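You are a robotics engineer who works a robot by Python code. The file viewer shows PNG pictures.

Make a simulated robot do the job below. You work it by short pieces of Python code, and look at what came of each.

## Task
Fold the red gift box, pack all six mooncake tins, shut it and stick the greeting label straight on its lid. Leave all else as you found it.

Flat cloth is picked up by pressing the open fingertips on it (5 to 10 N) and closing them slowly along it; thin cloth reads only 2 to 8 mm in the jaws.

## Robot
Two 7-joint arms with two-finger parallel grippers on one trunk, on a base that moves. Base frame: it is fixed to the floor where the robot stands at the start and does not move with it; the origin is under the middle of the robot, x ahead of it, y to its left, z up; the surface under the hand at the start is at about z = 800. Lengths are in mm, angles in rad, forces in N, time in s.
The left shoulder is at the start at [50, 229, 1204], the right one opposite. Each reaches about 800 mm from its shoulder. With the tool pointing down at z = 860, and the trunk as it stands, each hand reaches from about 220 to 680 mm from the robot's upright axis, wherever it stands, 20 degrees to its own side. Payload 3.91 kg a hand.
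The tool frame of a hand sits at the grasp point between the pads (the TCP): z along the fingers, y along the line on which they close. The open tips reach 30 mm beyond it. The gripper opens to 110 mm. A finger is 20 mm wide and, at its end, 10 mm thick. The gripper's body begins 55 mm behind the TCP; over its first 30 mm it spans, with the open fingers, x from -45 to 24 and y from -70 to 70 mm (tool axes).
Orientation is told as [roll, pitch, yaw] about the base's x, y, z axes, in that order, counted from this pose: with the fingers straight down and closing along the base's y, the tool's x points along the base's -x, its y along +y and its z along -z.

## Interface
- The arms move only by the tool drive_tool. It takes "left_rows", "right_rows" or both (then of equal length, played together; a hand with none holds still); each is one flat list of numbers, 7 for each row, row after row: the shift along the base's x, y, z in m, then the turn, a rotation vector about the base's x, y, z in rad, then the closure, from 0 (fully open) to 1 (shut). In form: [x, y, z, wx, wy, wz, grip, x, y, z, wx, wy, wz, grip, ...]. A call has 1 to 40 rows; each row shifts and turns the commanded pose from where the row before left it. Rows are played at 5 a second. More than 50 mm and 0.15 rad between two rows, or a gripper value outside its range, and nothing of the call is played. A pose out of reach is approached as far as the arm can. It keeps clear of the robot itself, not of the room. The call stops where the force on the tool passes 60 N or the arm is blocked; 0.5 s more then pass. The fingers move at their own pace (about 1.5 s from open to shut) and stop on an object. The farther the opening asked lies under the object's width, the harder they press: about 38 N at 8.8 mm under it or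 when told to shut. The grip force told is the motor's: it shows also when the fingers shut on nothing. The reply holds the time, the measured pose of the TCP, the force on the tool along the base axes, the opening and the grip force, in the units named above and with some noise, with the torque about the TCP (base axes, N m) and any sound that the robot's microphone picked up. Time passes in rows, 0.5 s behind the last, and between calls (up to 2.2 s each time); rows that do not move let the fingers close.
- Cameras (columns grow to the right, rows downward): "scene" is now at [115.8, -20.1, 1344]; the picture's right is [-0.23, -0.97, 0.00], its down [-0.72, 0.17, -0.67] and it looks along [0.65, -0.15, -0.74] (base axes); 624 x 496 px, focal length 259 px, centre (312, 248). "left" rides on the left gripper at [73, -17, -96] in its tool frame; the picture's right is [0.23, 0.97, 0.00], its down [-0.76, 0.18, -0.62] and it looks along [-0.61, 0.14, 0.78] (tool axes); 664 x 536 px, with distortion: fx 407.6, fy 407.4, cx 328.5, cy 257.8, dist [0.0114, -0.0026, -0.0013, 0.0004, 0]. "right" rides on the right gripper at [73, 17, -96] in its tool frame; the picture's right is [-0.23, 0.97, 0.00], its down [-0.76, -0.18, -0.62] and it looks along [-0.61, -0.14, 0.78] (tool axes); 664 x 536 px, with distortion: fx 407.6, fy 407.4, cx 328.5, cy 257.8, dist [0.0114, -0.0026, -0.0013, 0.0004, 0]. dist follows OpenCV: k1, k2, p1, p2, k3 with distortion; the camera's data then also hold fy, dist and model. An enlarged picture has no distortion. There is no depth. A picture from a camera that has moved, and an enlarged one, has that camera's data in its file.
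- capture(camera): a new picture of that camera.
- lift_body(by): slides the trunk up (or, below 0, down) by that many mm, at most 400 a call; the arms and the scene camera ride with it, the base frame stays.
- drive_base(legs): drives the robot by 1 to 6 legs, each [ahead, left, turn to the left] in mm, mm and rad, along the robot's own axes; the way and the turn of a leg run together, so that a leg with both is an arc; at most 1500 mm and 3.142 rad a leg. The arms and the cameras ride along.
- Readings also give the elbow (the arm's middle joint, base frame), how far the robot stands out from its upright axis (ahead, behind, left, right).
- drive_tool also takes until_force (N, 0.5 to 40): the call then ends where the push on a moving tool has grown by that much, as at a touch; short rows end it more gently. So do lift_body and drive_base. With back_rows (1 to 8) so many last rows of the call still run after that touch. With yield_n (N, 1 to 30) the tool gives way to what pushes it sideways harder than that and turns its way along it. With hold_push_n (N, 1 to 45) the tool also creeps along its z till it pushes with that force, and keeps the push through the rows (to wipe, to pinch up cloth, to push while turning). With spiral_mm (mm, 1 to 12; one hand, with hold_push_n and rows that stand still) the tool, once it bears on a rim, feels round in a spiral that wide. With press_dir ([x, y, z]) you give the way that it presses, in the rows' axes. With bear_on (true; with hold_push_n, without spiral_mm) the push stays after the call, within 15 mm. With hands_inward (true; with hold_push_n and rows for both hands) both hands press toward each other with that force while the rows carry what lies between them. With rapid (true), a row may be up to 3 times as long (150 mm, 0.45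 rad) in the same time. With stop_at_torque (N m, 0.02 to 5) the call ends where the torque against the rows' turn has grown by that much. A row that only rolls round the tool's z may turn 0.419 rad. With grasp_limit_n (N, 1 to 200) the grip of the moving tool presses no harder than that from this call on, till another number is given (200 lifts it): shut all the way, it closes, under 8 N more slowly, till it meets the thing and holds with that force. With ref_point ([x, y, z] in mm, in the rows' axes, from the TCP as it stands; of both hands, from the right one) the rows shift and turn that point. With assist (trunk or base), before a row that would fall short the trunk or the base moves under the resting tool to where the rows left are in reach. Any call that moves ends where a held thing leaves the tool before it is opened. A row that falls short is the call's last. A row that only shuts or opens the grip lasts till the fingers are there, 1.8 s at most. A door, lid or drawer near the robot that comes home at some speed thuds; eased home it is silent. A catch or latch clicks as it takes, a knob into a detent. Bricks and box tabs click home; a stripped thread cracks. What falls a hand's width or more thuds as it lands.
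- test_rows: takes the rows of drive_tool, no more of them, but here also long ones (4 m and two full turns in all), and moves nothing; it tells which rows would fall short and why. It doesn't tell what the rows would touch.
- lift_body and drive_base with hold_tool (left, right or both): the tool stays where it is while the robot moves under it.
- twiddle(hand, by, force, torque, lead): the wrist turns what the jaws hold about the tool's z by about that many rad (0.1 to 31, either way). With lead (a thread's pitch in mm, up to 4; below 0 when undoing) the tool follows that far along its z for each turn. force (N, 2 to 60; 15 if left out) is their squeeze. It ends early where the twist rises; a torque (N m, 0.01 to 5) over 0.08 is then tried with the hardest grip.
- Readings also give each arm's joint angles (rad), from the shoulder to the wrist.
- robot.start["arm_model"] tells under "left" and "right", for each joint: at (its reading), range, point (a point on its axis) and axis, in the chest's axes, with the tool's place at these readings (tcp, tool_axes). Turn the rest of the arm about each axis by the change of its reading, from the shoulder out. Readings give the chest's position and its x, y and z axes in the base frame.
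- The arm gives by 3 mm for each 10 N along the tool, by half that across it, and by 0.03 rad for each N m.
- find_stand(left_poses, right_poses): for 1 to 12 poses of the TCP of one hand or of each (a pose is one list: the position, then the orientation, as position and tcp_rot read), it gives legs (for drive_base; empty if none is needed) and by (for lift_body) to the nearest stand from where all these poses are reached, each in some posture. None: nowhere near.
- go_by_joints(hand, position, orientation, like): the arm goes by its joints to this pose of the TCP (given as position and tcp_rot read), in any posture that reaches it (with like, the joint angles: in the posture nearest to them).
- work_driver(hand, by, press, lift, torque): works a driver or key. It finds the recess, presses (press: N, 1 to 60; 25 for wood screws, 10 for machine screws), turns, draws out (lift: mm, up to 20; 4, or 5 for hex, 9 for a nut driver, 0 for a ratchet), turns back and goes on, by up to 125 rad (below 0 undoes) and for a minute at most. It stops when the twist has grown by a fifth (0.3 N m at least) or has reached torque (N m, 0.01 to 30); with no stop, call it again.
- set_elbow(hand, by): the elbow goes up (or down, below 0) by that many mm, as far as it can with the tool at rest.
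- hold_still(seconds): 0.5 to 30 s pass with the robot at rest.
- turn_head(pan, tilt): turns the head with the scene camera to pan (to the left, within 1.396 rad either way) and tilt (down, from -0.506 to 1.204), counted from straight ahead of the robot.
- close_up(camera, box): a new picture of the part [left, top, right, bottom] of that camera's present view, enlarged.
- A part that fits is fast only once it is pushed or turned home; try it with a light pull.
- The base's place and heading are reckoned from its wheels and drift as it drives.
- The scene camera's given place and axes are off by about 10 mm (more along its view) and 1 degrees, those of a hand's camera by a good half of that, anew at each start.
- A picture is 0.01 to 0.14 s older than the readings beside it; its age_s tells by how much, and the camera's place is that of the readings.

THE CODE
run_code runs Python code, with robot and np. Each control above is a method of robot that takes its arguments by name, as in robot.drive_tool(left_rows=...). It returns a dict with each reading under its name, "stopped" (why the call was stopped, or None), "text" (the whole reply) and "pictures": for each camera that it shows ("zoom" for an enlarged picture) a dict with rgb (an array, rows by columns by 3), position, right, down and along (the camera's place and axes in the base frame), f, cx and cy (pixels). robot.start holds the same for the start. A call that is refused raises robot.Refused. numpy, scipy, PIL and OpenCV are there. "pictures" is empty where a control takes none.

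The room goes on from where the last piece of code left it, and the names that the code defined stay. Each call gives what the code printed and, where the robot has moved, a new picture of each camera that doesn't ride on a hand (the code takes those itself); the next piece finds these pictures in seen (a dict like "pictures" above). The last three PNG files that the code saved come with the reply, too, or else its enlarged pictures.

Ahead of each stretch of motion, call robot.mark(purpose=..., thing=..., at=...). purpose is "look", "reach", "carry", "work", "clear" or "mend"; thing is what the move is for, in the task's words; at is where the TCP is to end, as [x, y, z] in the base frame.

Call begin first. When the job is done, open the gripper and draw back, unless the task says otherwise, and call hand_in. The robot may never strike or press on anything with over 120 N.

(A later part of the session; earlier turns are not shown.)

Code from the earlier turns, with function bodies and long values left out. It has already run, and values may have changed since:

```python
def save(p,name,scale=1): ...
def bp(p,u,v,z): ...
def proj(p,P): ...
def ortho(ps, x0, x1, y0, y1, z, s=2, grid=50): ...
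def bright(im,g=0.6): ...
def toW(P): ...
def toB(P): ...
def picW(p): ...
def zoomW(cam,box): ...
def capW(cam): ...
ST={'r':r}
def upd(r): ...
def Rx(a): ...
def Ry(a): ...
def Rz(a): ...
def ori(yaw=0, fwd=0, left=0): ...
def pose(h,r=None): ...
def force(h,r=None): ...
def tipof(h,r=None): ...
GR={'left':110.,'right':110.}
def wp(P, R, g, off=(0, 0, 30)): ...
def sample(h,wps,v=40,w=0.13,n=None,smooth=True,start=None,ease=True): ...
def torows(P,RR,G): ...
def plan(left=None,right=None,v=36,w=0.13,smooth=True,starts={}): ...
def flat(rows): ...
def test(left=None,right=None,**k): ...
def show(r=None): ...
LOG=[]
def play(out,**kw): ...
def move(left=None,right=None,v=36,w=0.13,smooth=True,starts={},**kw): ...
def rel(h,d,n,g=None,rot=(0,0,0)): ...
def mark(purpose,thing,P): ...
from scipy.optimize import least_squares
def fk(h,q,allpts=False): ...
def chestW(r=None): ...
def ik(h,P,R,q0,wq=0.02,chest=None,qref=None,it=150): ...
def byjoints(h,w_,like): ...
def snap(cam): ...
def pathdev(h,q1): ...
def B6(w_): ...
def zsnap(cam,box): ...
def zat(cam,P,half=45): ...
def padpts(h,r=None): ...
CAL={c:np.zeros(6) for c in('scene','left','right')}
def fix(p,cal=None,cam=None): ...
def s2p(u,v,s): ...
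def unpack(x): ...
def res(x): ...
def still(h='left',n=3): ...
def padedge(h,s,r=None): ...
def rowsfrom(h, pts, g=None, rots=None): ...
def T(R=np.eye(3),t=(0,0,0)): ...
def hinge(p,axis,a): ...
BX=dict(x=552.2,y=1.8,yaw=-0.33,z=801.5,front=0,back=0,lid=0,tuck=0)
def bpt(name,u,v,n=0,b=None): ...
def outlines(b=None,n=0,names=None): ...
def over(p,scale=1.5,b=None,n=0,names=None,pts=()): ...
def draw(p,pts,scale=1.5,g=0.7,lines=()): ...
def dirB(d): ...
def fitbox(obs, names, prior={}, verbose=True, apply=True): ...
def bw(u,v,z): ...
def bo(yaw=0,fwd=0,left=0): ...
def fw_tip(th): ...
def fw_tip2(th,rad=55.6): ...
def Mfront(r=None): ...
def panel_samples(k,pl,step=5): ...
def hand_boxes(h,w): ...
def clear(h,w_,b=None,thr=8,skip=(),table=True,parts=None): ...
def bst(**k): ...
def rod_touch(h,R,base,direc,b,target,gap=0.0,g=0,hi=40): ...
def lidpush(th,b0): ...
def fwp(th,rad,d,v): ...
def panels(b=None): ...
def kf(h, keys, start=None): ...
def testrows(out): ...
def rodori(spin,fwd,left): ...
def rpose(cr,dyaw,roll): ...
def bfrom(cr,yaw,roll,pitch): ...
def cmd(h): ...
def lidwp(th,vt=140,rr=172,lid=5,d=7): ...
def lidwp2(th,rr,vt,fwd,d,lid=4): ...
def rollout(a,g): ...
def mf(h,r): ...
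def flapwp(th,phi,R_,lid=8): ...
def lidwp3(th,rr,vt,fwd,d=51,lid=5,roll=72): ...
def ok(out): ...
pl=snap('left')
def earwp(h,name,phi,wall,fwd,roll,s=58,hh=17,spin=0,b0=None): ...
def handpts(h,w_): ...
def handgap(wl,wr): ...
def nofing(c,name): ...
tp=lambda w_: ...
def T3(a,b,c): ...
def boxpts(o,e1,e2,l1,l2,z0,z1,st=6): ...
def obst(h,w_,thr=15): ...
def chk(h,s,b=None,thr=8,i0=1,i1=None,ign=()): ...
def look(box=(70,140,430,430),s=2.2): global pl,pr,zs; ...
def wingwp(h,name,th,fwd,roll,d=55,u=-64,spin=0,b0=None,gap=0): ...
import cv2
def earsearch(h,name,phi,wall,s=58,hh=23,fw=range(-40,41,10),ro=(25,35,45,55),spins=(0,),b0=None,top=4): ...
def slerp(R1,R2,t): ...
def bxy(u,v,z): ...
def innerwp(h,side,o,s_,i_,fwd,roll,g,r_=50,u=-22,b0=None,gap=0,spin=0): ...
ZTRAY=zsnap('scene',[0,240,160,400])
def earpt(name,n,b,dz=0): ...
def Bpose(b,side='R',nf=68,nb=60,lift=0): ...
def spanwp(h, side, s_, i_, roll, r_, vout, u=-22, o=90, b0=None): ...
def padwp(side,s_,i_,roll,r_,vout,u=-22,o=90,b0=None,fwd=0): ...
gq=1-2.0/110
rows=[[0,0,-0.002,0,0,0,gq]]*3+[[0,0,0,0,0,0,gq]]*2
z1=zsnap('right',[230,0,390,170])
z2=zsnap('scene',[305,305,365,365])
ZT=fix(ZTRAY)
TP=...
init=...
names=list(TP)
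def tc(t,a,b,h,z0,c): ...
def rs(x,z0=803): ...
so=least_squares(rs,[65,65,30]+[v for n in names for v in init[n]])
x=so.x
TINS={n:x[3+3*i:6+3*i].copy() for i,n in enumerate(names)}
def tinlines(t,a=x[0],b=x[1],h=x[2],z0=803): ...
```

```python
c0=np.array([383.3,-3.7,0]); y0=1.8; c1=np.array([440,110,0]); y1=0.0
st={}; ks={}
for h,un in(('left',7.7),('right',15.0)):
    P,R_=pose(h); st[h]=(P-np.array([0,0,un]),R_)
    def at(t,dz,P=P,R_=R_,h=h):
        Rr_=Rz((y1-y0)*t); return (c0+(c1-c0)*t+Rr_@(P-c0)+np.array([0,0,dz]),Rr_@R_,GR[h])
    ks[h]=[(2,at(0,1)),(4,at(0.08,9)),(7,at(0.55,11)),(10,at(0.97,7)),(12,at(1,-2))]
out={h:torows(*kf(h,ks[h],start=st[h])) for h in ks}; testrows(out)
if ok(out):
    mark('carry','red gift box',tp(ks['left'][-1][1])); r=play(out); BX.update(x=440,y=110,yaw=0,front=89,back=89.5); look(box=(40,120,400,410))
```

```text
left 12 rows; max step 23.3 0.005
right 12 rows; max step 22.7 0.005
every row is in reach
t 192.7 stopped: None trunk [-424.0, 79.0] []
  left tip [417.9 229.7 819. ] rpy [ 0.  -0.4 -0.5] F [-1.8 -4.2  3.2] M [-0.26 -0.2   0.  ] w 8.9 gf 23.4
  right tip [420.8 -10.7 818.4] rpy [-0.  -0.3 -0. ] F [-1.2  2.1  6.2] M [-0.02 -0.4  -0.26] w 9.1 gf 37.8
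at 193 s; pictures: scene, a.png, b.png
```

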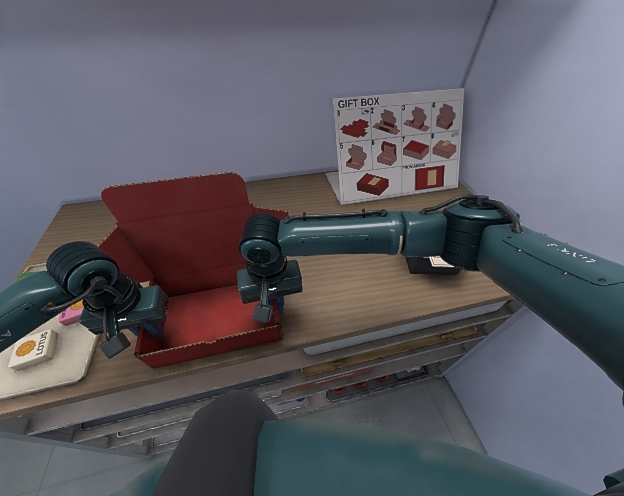

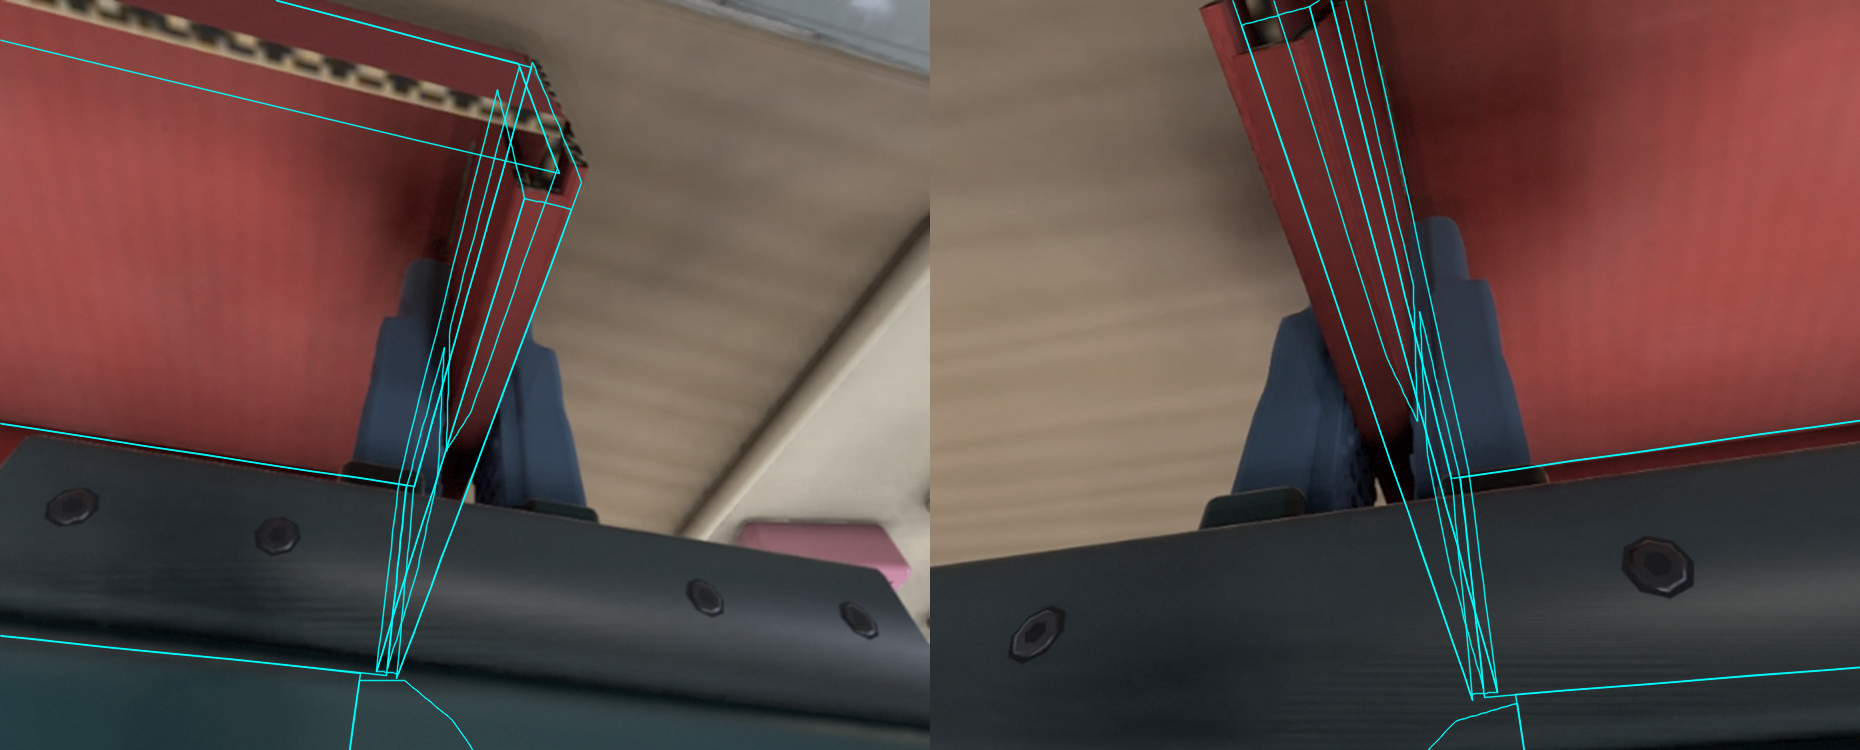

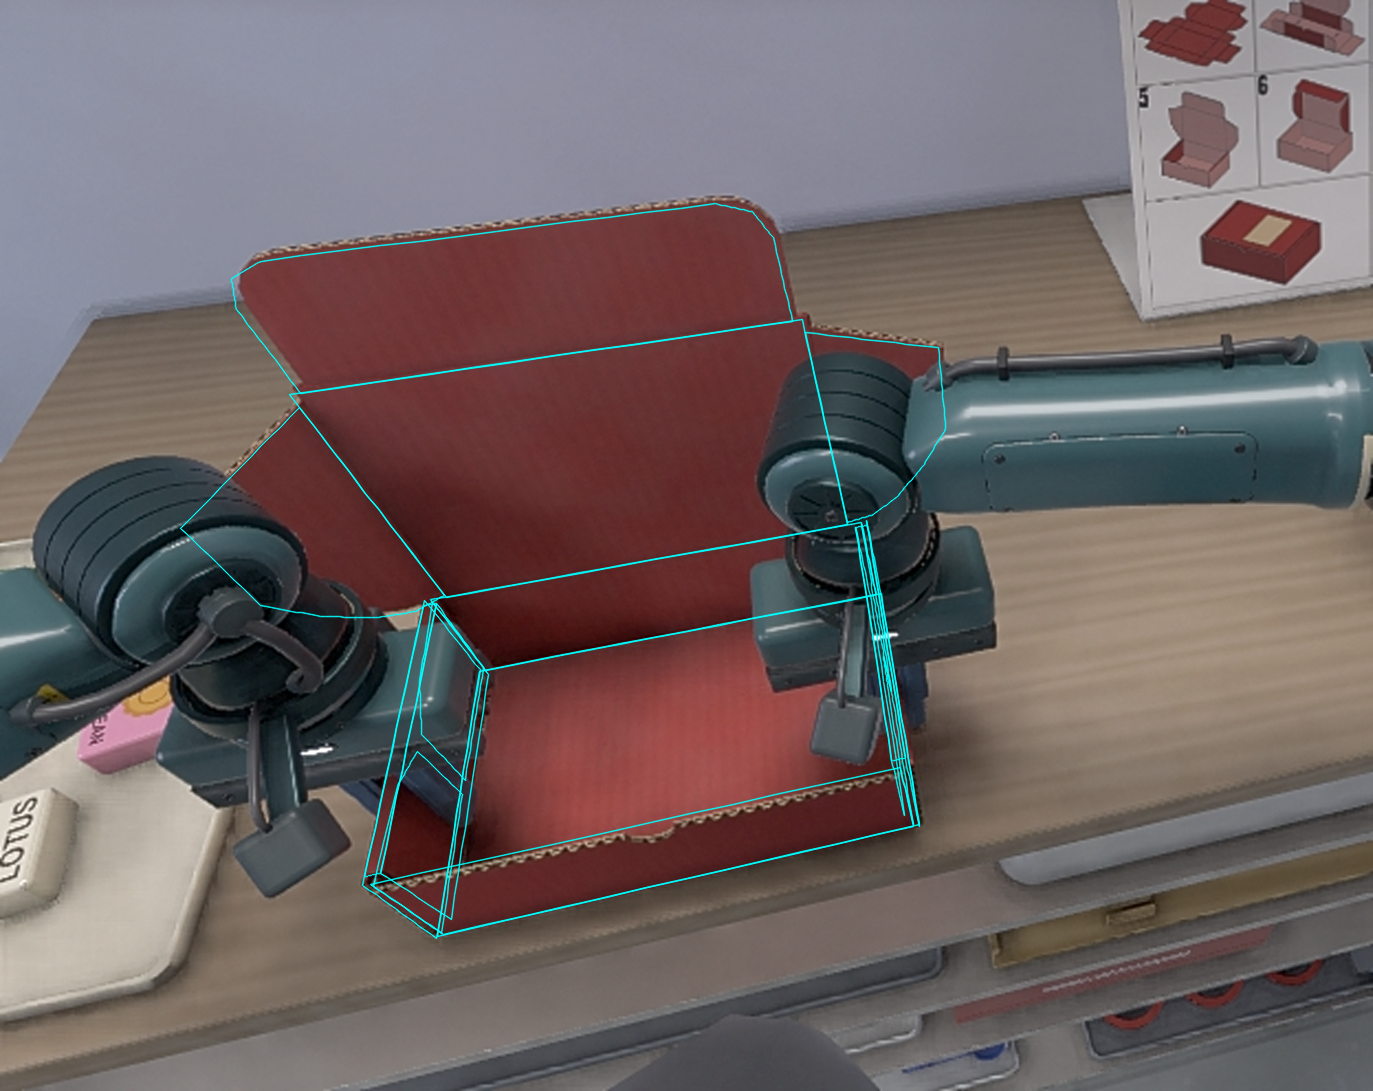

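```python
BX['front']=87
gq=1-20/110
rows=[[0,0,0.001,0,0,0,gq],[0,0,0.002,0,0,0,gq],[0,0,0.008,0,0,0,gq],[0,0,0.018,0,0,0,gq]]
mark('reach','red gift box: top of right side wall',bxy(-10,-110.5,880)); r=play({'right':rows})
z1=zsnap('right',[200,0,460,260]); z2=zsnap('scene',[250,290,310,350])
save(np.hstack([cv2.resize(bright(z1['rgb'],0.5),(985,795),interpolation=cv2.INTER_CUBIC),cv2.resize(bright(z2['rgb'],0.5),(1000,795),interpolation=cv2.INTER_CUBIC)]),'a.png')
```

```text
t 193.9 stopped: None trunk [-424.0, 79.0] []
  left tip [418.  232.1 820.5] rpy [-0.1 -0.4 -0.6] F [-0.5 -1.3  4.8] M [-0.09 -0.16 -0.04] w 8.9 gf 24.3
  right tip [418.3 -11.7 843.9] rpy [-0.3  0.2 -0. ] F [0.3 0.4 0.1] M [0.   0.02 0.02] w 19.9 gf 0.1
at 194 s; pictures: scene, a.png
```

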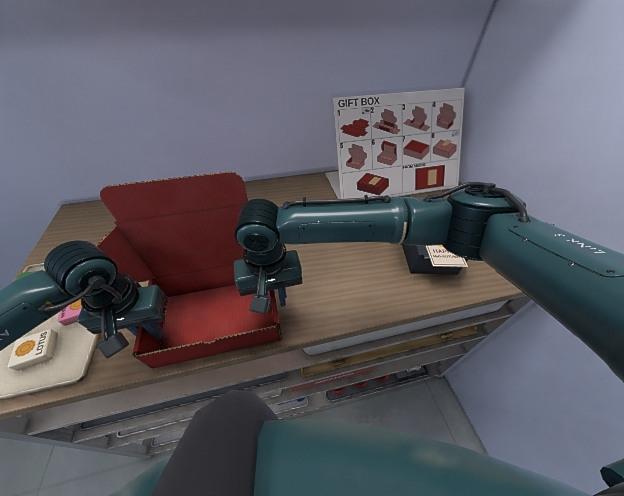

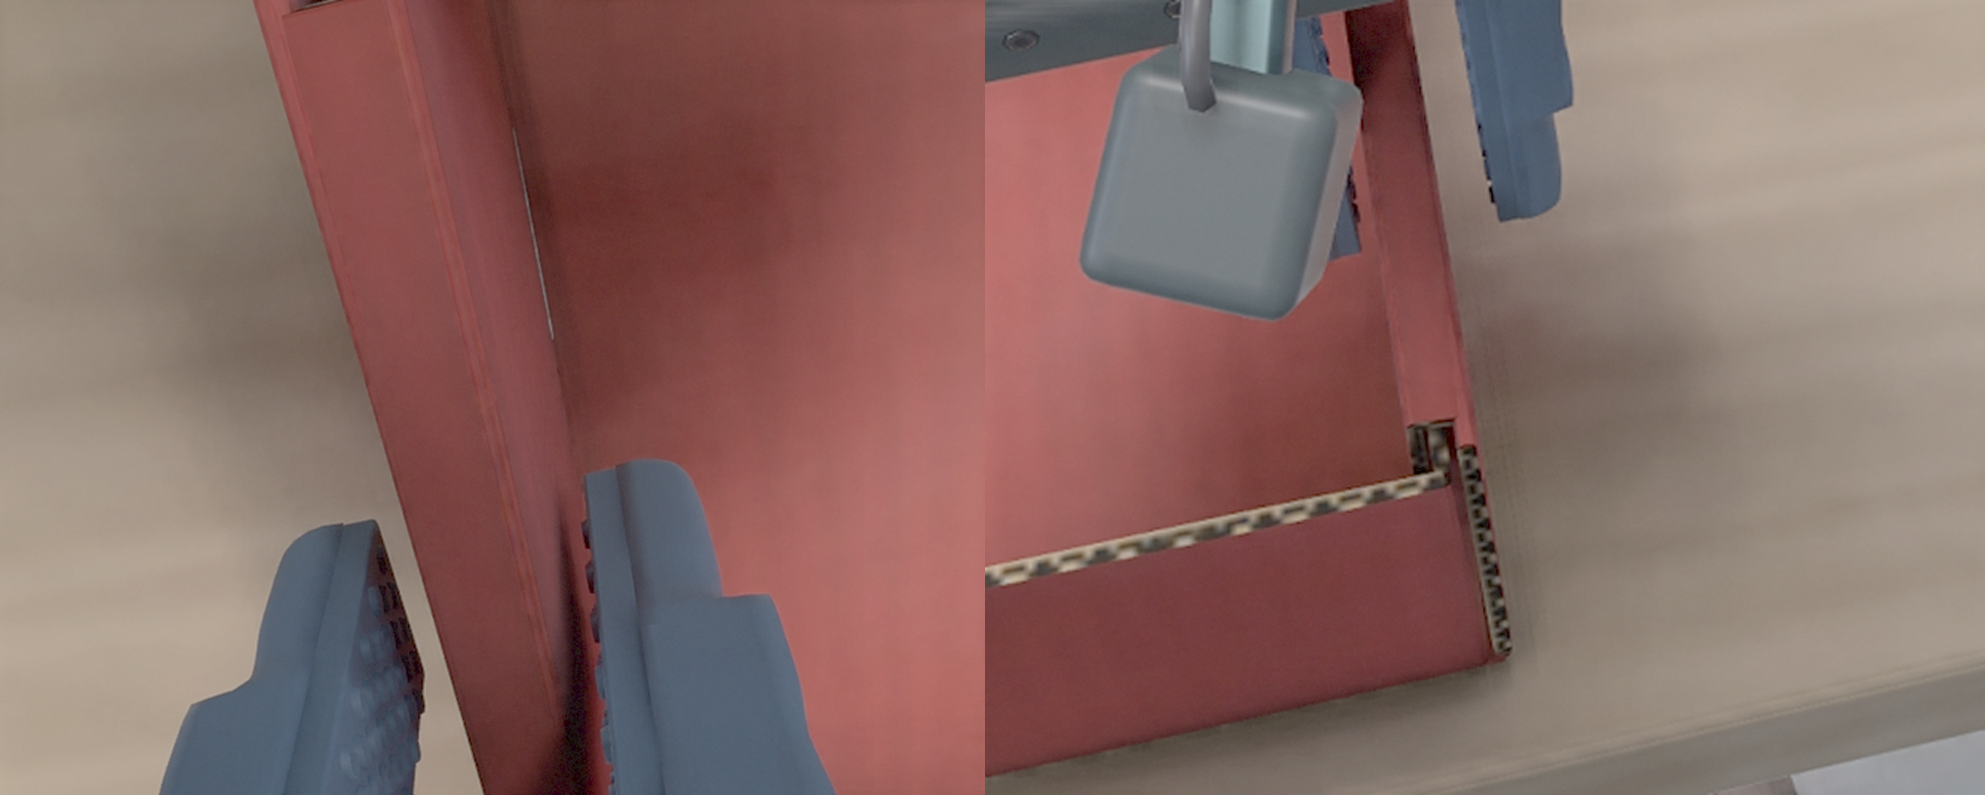

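```python
q=fix(z1); sx=985/q['rgb'].shape[1]; sy=795/q['rgb'].shape[0]
for px in[(262,15),(285,15),(400,15),(412,15),(365,385),(385,385),(478,385),(492,385)]:
    print(px,np.round(bp(q,(px[0]+.5)/sx-.5,(px[1]+.5)/sy-.5,875.5),1))
for px in [(553,338),(515,130),(572,385)]: print(px,np.round(bp(q,(px[0]+.5)/sx-.5,(px[1]+.5)/sy-.5,802.5),1))
```

```text
(262, 15) [364.8 -13.6 875.5]
(285, 15) [365.1 -12.3 875.5]
(400, 15) [366.6  -5.6 875.5]
(412, 15) [366.8  -4.9 875.5]
(365, 385) [387.6 -14.  875.5]
(385, 385) [387.9 -12.6 875.5]
(478, 385) [389.4  -6.2 875.5]
(492, 385) [389.6  -5.3 875.5]
(553, 338) [410.9  -3.5 802.5]
(515, 130) [386.8  -3.1 802.5]
(572, 385) [417.3  -2.3 802.5]
at 194 s; pictures: none, as the robot has not moved
```

```python
BX['y']=110.5
RV=ori(0,0,0)
s=kf('right',[(2,wp((422,-10,882),RV,19)),(4,wp((430,-2.5,886),RV,0)),(6,wp((430,-2,876),RV,0)),(10,wp((430,-2,863),RV,0)),(12,wp((430,-2,863),RV,0))])
mark('work','red gift box: press right inner wall down',(430,-2,876)); r=play({'right':torows(*s)})
z1=zsnap('right',[200,0,460,260]); z2=zsnap('scene',[250,270,310,330])
save(np.hstack([cv2.resize(bright(z1['rgb'],0.5),(985,795),interpolation=cv2.INTER_CUBIC),cv2.resize(bright(z2['rgb'],0.5),(1000,795),interpolation=cv2.INTER_CUBIC)]),'a.png')
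```

```text
t 196.4 stopped: None trunk [-424.0, 79.0] ['left_mean force: [2.17, -2.55, 3.69]', 'right_mean force: [-3.91, -0.26, 23.02]']
  left tip [417.9 232.2 820.5] rpy [-0.1 -0.4 -0.6] F [ 1.8 -1.8  3.1] M [-0.1  -0.05 -0.07] w 8.9 gf 23.7
  right tip [429.8  -0.9 874.1] rpy [ 0.3 -0.4  0.1] F [-4.2 -1.5 23.4] M [-0.2   0.09 -0.05] w 0.0 gf 26.1
at 196 s; pictures: scene, a.png
```

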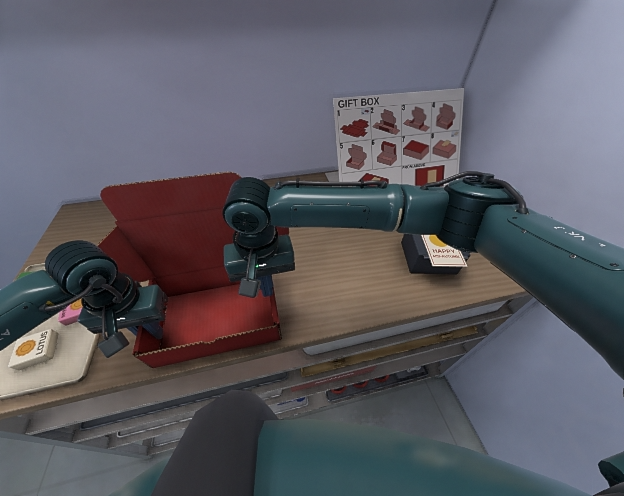

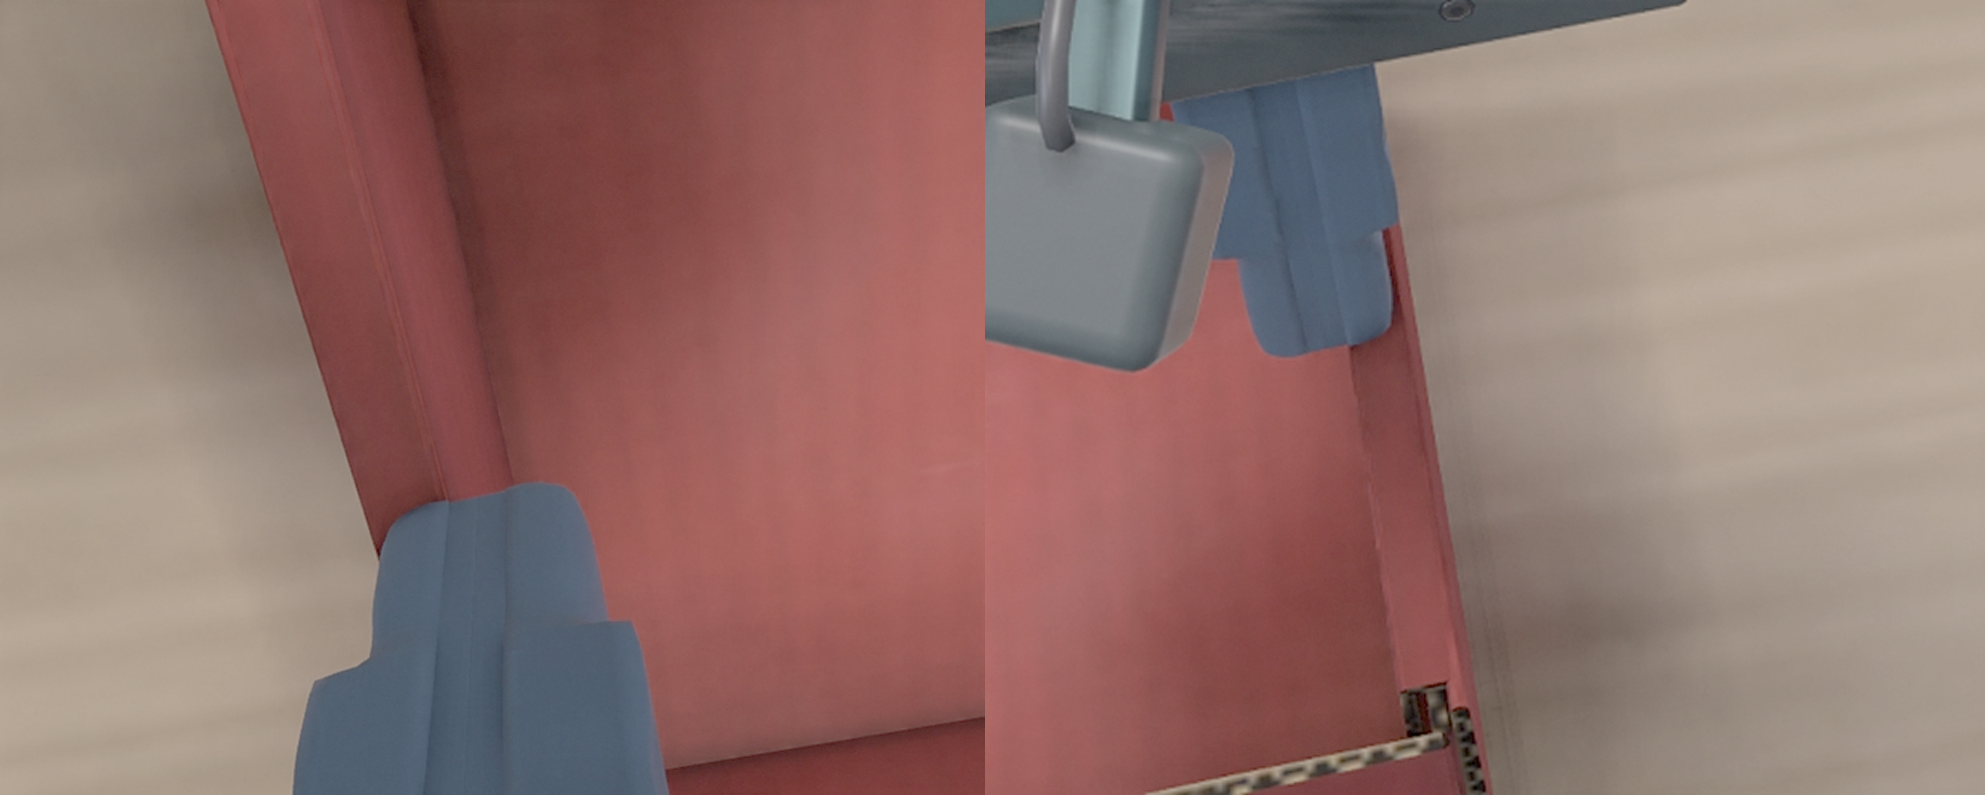

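```python
print([(r_['time_s'],[l for l in r_['text'].split('\n') if 'heard' in l]) for r_ in LOG[-12:]])
rc=robot.capture(camera='left'); print(rc['text'])
z1=zsnap('left',[280,20,440,190]); z2=zsnap('right',[230,0,390,170])
save(np.hstack([cv2.resize(bright(z1['rgb'],0.4),(985,795),interpolation=cv2.INTER_CUBIC),cv2.resize(bright(z2['rgb'],0.4),(985,795),interpolation=cv2.INTER_CUBIC)]),'a.png')
```

```text
[(170.7, []), (172.0, ['heard: click, click']), (176.5, []), (177.7, []), (182.8, []), (185.8, []), (187.6, []), (188.9, []), (190.0, []), (192.7, []), (193.9, []), (196.4, [])]
taken
at 196 s; pictures: a.png
```

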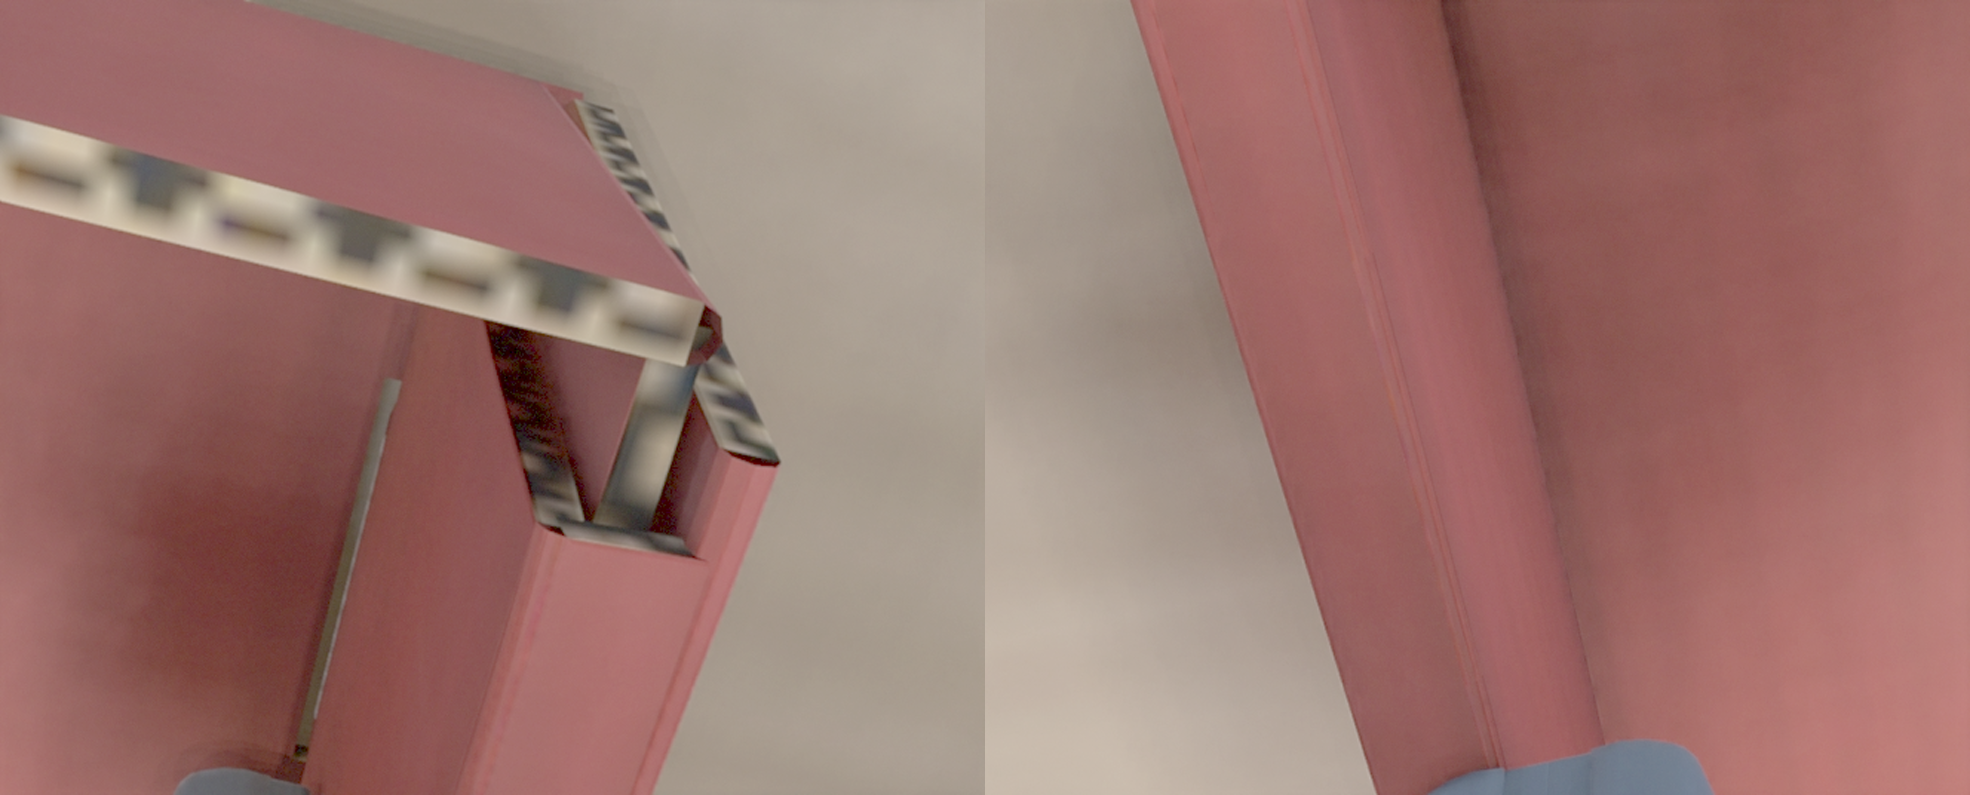

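```python
q=fix(z2); sx=985/q['rgb'].shape[1]; sy=795/q['rgb'].shape[0]
for px in[(1445-985,20),(1520-985,380),(1600-985,730)]: print('foot',np.round(bp(q,(px[0]+.5)/sx-.5,(px[1]+.5)/sy-.5,802.5),1))
for px in[(1133-985,5),(1378-985,790),(1308-985,20),(1503-985,760)]: print('top',np.round(bp(q,(px[0]+.5)/sx-.5,(px[1]+.5)/sy-.5,874.5),1))
z3=zat('right',(398,-4,802.5),55); z4=zat('scene',(470,-4,810),22)
def enh(im): 
    im=im.astype(float); lo,hi=np.percentile(im,1),np.percentile(im,99.5); return np.clip((im-lo)/(hi-lo),0,1)**0.7*255
save(np.hstack([cv2.resize(enh(z3['rgb']).astype(np.uint8),(985,795),interpolation=cv2.INTER_CUBIC),cv2.resize(enh(z4['rgb']).astype(np.uint8),(1000,795),interpolation=cv2.INTER_CUBIC)]),'a.png')
q=fix(z3); print([np.round(proj(q,np.array(P))*985/664) for P in[(382,-3.5,802.5),(414,-3.5,802.5),(382,-7.9,802.5)]])
```

```text
foot [388.1  -3.  802.5]
foot [417.6  -3.7 802.5]
foot [453.4  -3.9 802.5]
top [376.7 -12.7 874.5]
top [422.4 -12.9 874.5]
top [379.4  -4.  874.5]
top [422.1  -4.3 874.5]
[array([ 446., -102.]), array([590., 518.]), array([367., -80.])]
at 196 s; pictures: a.png
```

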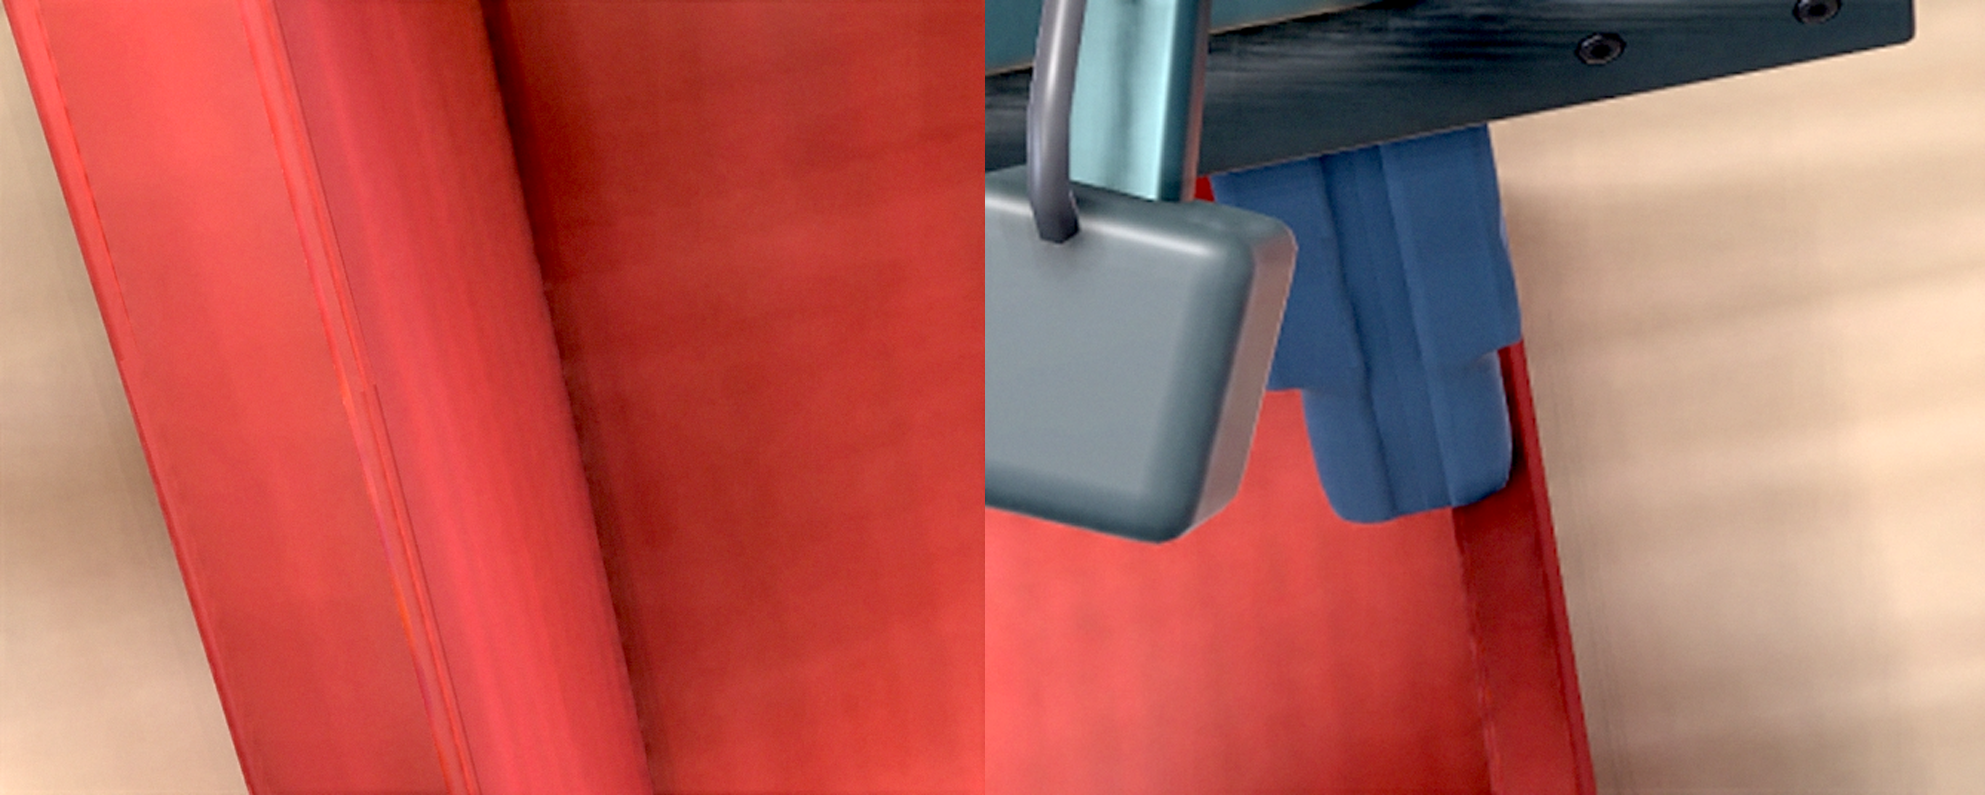

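```python
print(CAL)
c,Rc=chestW(); print(np.round(c,1))
q0=ST['r']['left_joint angles']
for S in (170,200,230):
    ch=(c+np.array([0,S,0]),Rc); o=[]
    for P,R_ in[((624,536,810),ori(84,0,0)),((624,536,810),ori(84,4,0)),((630,390,810),ori(92,0,0)),((605,462,810),ori(0,12,0)),((480,41,809),ori(0,12,0)),((402,41,809),ori(0,0,0))]:
        w_=wp(P,R_,0); q,e1,e2,el=ik('left',w_[0],w_[1],q0,chest=ch); o.append((round(e1,1),round(q[3],2)))
    print(S,o)
```

```text
{'scene': array([-2.443,  2.668, 31.088,  0.003,  0.006,  0.006]), 'left': array([-0.608, -4.064, -8.122,  0.004, -0.003, -0.006]), 'right': array([ 0.838,  5.159, 14.255,  0.011, -0.011, -0.007])}
[  -0.3   -0.6 1203.1]
170 [(np.float64(4.2), np.float64(0.22)), (np.float64(0.0), np.float64(0.49)), (np.float64(0.0), np.float64(0.4)), (np.float64(0.0), np.float64(1.08)), (np.float64(0.0), np.float64(1.0)), (np.float64(0.0), np.float64(1.17))]
200 [(np.float64(0.0), np.float64(0.29)), (np.float64(0.0), np.float64(0.59)), (np.float64(0.0), np.float64(0.37)), (np.float64(0.0), np.float64(1.1)), (np.float64(0.0), np.float64(0.83)), (np.float64(0.0), np.float64(1.02))]
230 [(np.float64(0.0), np.float64(0.42)), (np.float64(0.0), np.float64(0.66)), (np.float64(0.0), np.float64(0.29)), (np.float64(0.0), np.float64(1.11)), (np.float64(59.7), np.float64(0.63)), (np.float64(16.4), np.float64(0.84))]
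at 196 s; pictures: none, as the robot has not moved
```

```python
pR,RR_=pose('right'); pR=pR-np.array([0,0,10]); pL,RL=pose('left'); tL=tipof('left'); RV=ori(0,0,0)
sR=kf('right',[(2,wp((429,-4,890),RV,0)),(4,wp((422,-55,915),RV,0)),(7,wp((410,-135,925),RV,0))],start=(pR,RR_))
sL=kf('left',[(1,wp(tL+np.array([0,0,1]),RL,22)),(4,wp(tL+np.array([-2,0,66]),RL,24)),(7,wp((405,250,925),ori(4,4,0),66))])
chk('left',sL,i0=2,thr=5); chk('right',sR,i0=2)
out={'left':torows(*sL),'right':torows(*sR)}; assert ok(out)
mark('clear','red gift box',(405,250,925)); r=play(out)
mark('reach','mooncake tins',(405,445,925)); r=upd(robot.drive_base(legs=[[0,195,0]],hold_tool='right')); LOG.append(r); show(r); print(r['robot x, y, heading'],np.round(chestW()[0],1))
look(box=(60,130,460,450))
```

```text
left 2 [('fin-', 'sL', 4.4), ('tip-', 'iL', 4.4), ('fin-', 'iL', 4.4)]
   left 3 [('tip-', 'sL', 4.7), ('tip-', 'iL', 4.7)]
t 198.3 stopped: None trunk [-424.0, 79.0] []
  left tip [403.6 249.  923.1] rpy [ 0.3 -3.6  3.9] F [-0.1 -0.8  0.4] M [0.04 0.   0.01] w 65.4 gf 0.1
  right tip [ 410.6 -135.3  924.9] rpy [0.1 0.3 0.3] F [-0.3  1.1  0.5] M [-0.02  0.02  0.02] w 0.0 gf 26.3
t 202.8 stopped: None trunk [-425.0, 78.0] []
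  left tip [403.8 441.6 923. ] rpy [ 0.1 -3.6  4.1] F [ 0.9  0.3 -0.3] M [-0.01 -0.03  0.  ] w 65.4 gf 0.0
  right tip [ 412.3 -135.8  924.7] rpy [0.  0.1 0.4] F [-0.7  0.7 -0.8] M [-0.01 -0.    0.  ] w 0.0 gf 26.1
[216.9, 418.5, -0.324] [   1.8  192.  1204.5]
at 203 s; pictures: scene, a.png, b.png
```

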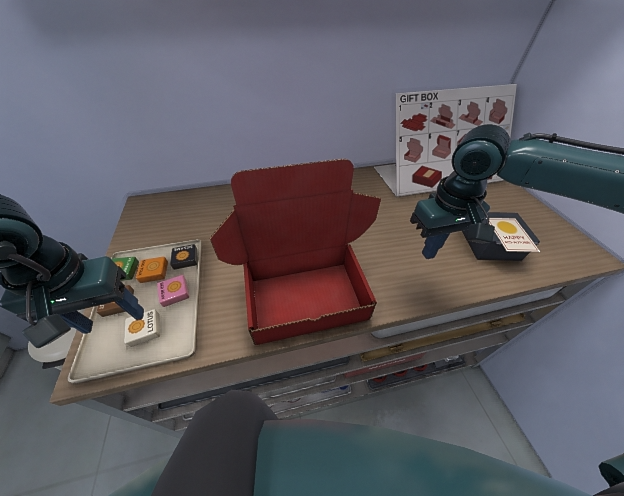

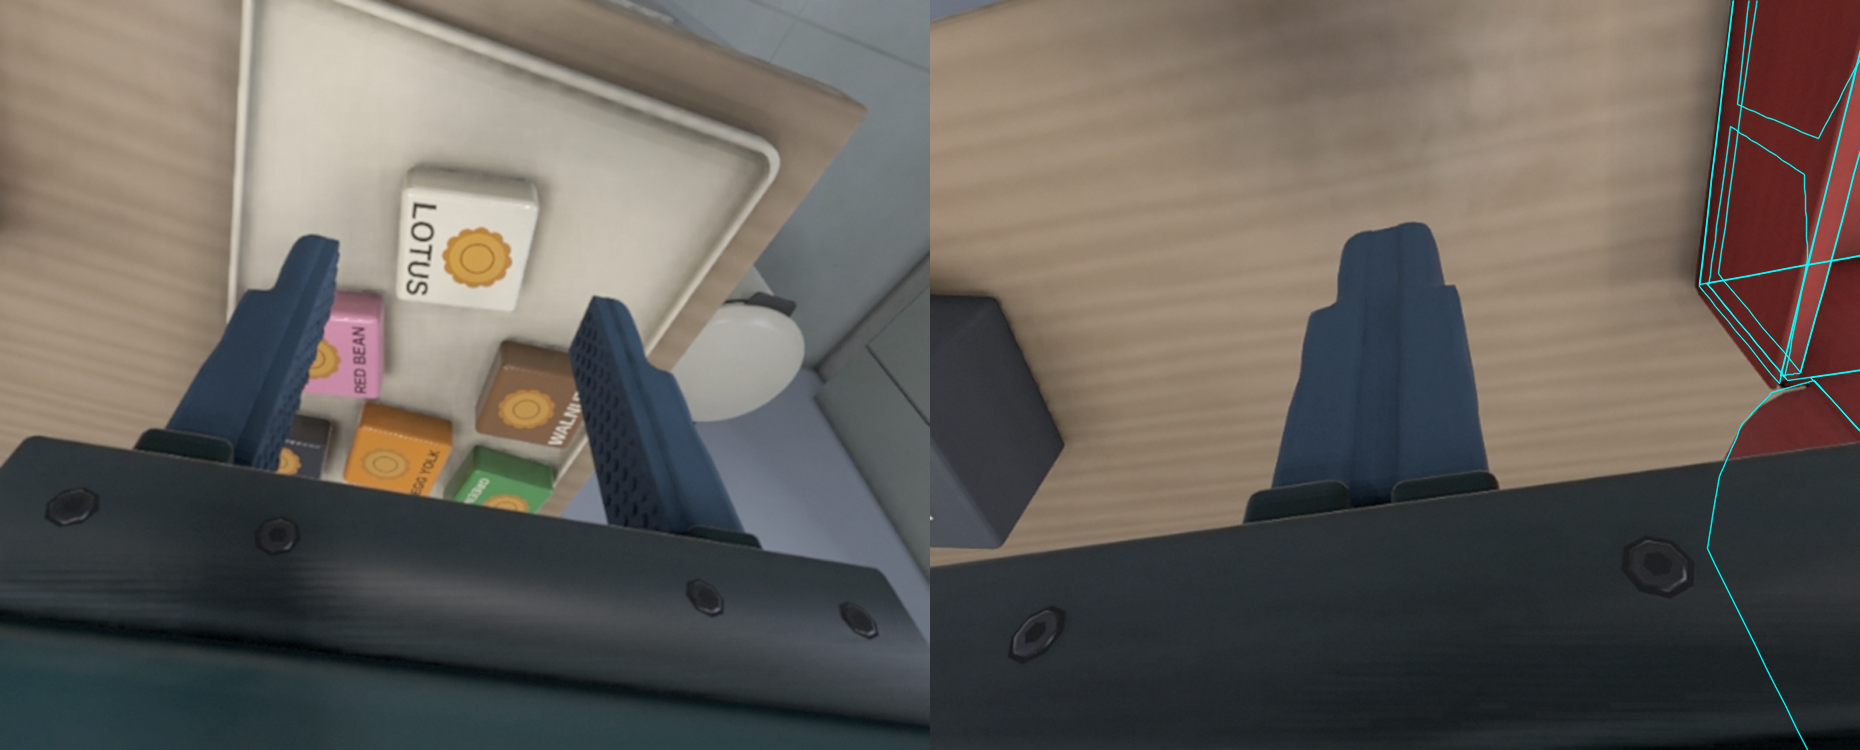

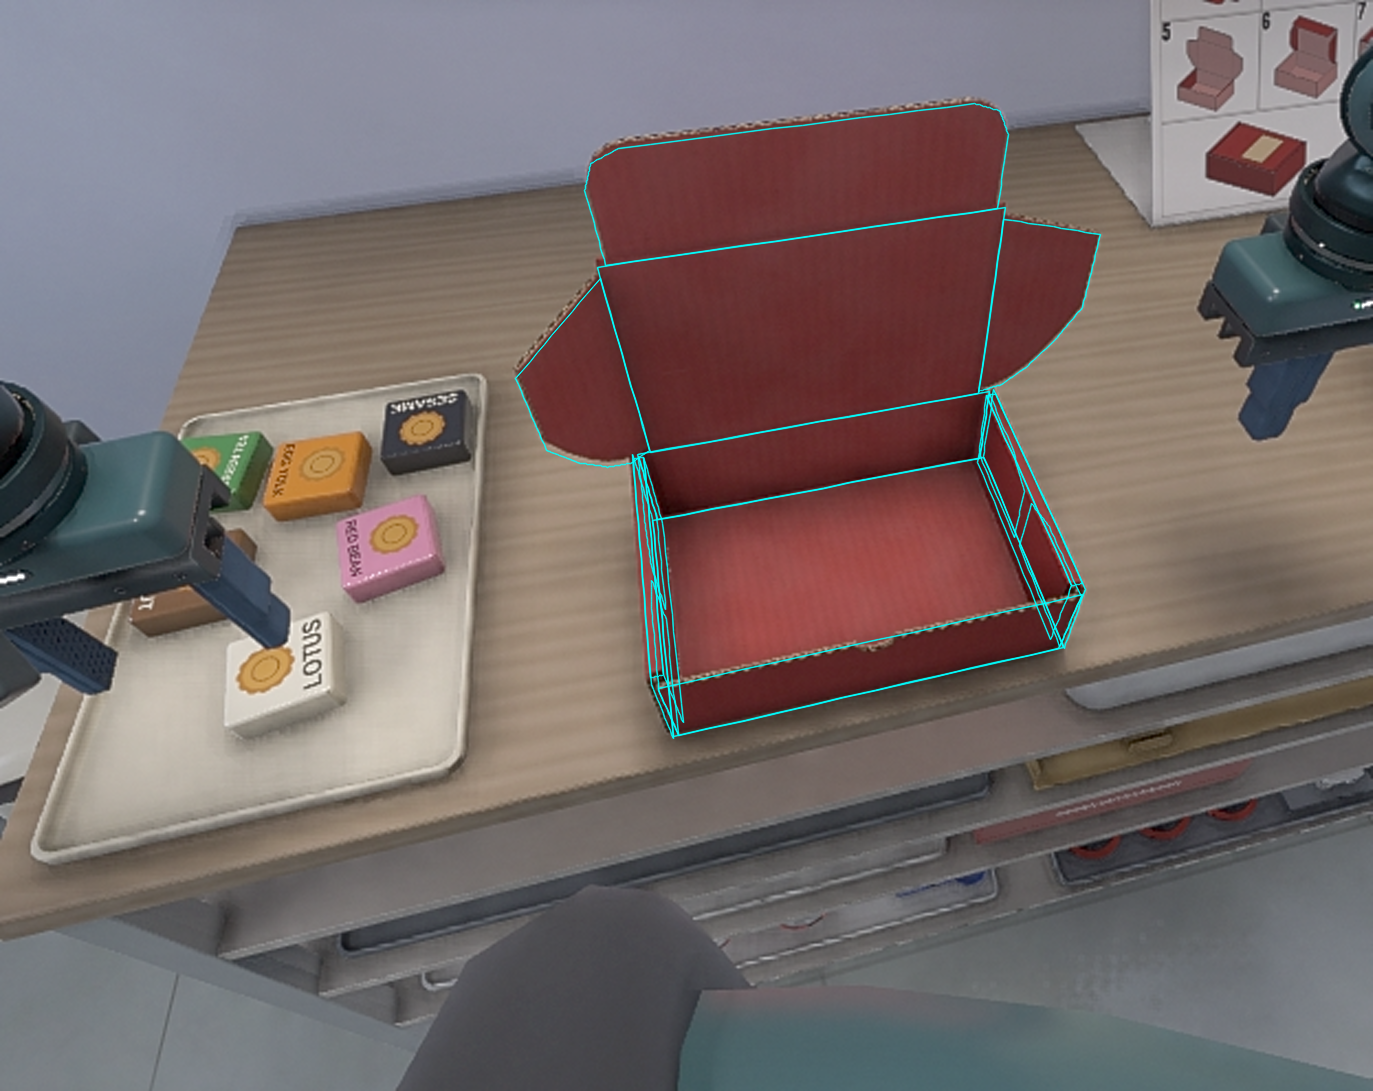

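```python
q=fix(pl)
for px in[(812,368),(930,250),(818,398)]: print('floor',np.round(bp(q,*s2p(*px,1.4),0)))
zt=zsnap('scene',[95,232,215,352]); zb=zsnap('scene',[232,232,392,352]); zl_=zsnap('left',[150,90,450,390])
TL=lambda: [l for n in names for l in tinlines(TINS[n],56,56,21)]
save(np.hstack([draw(fix(zt),[],1.6,0.9,TL()),cv2.resize(draw(fix(zl_),[],1.6*496/536,0.9,TL()),(983,794))]),'a.png'); save(over(zb,2.4),'b.png')
```

```text
floor [ 976. 1501.    0.]
floor [ 630. 1502.    0.]
floor [1058. 1587.    0.]
at 203 s; pictures: a.png, b.png
```

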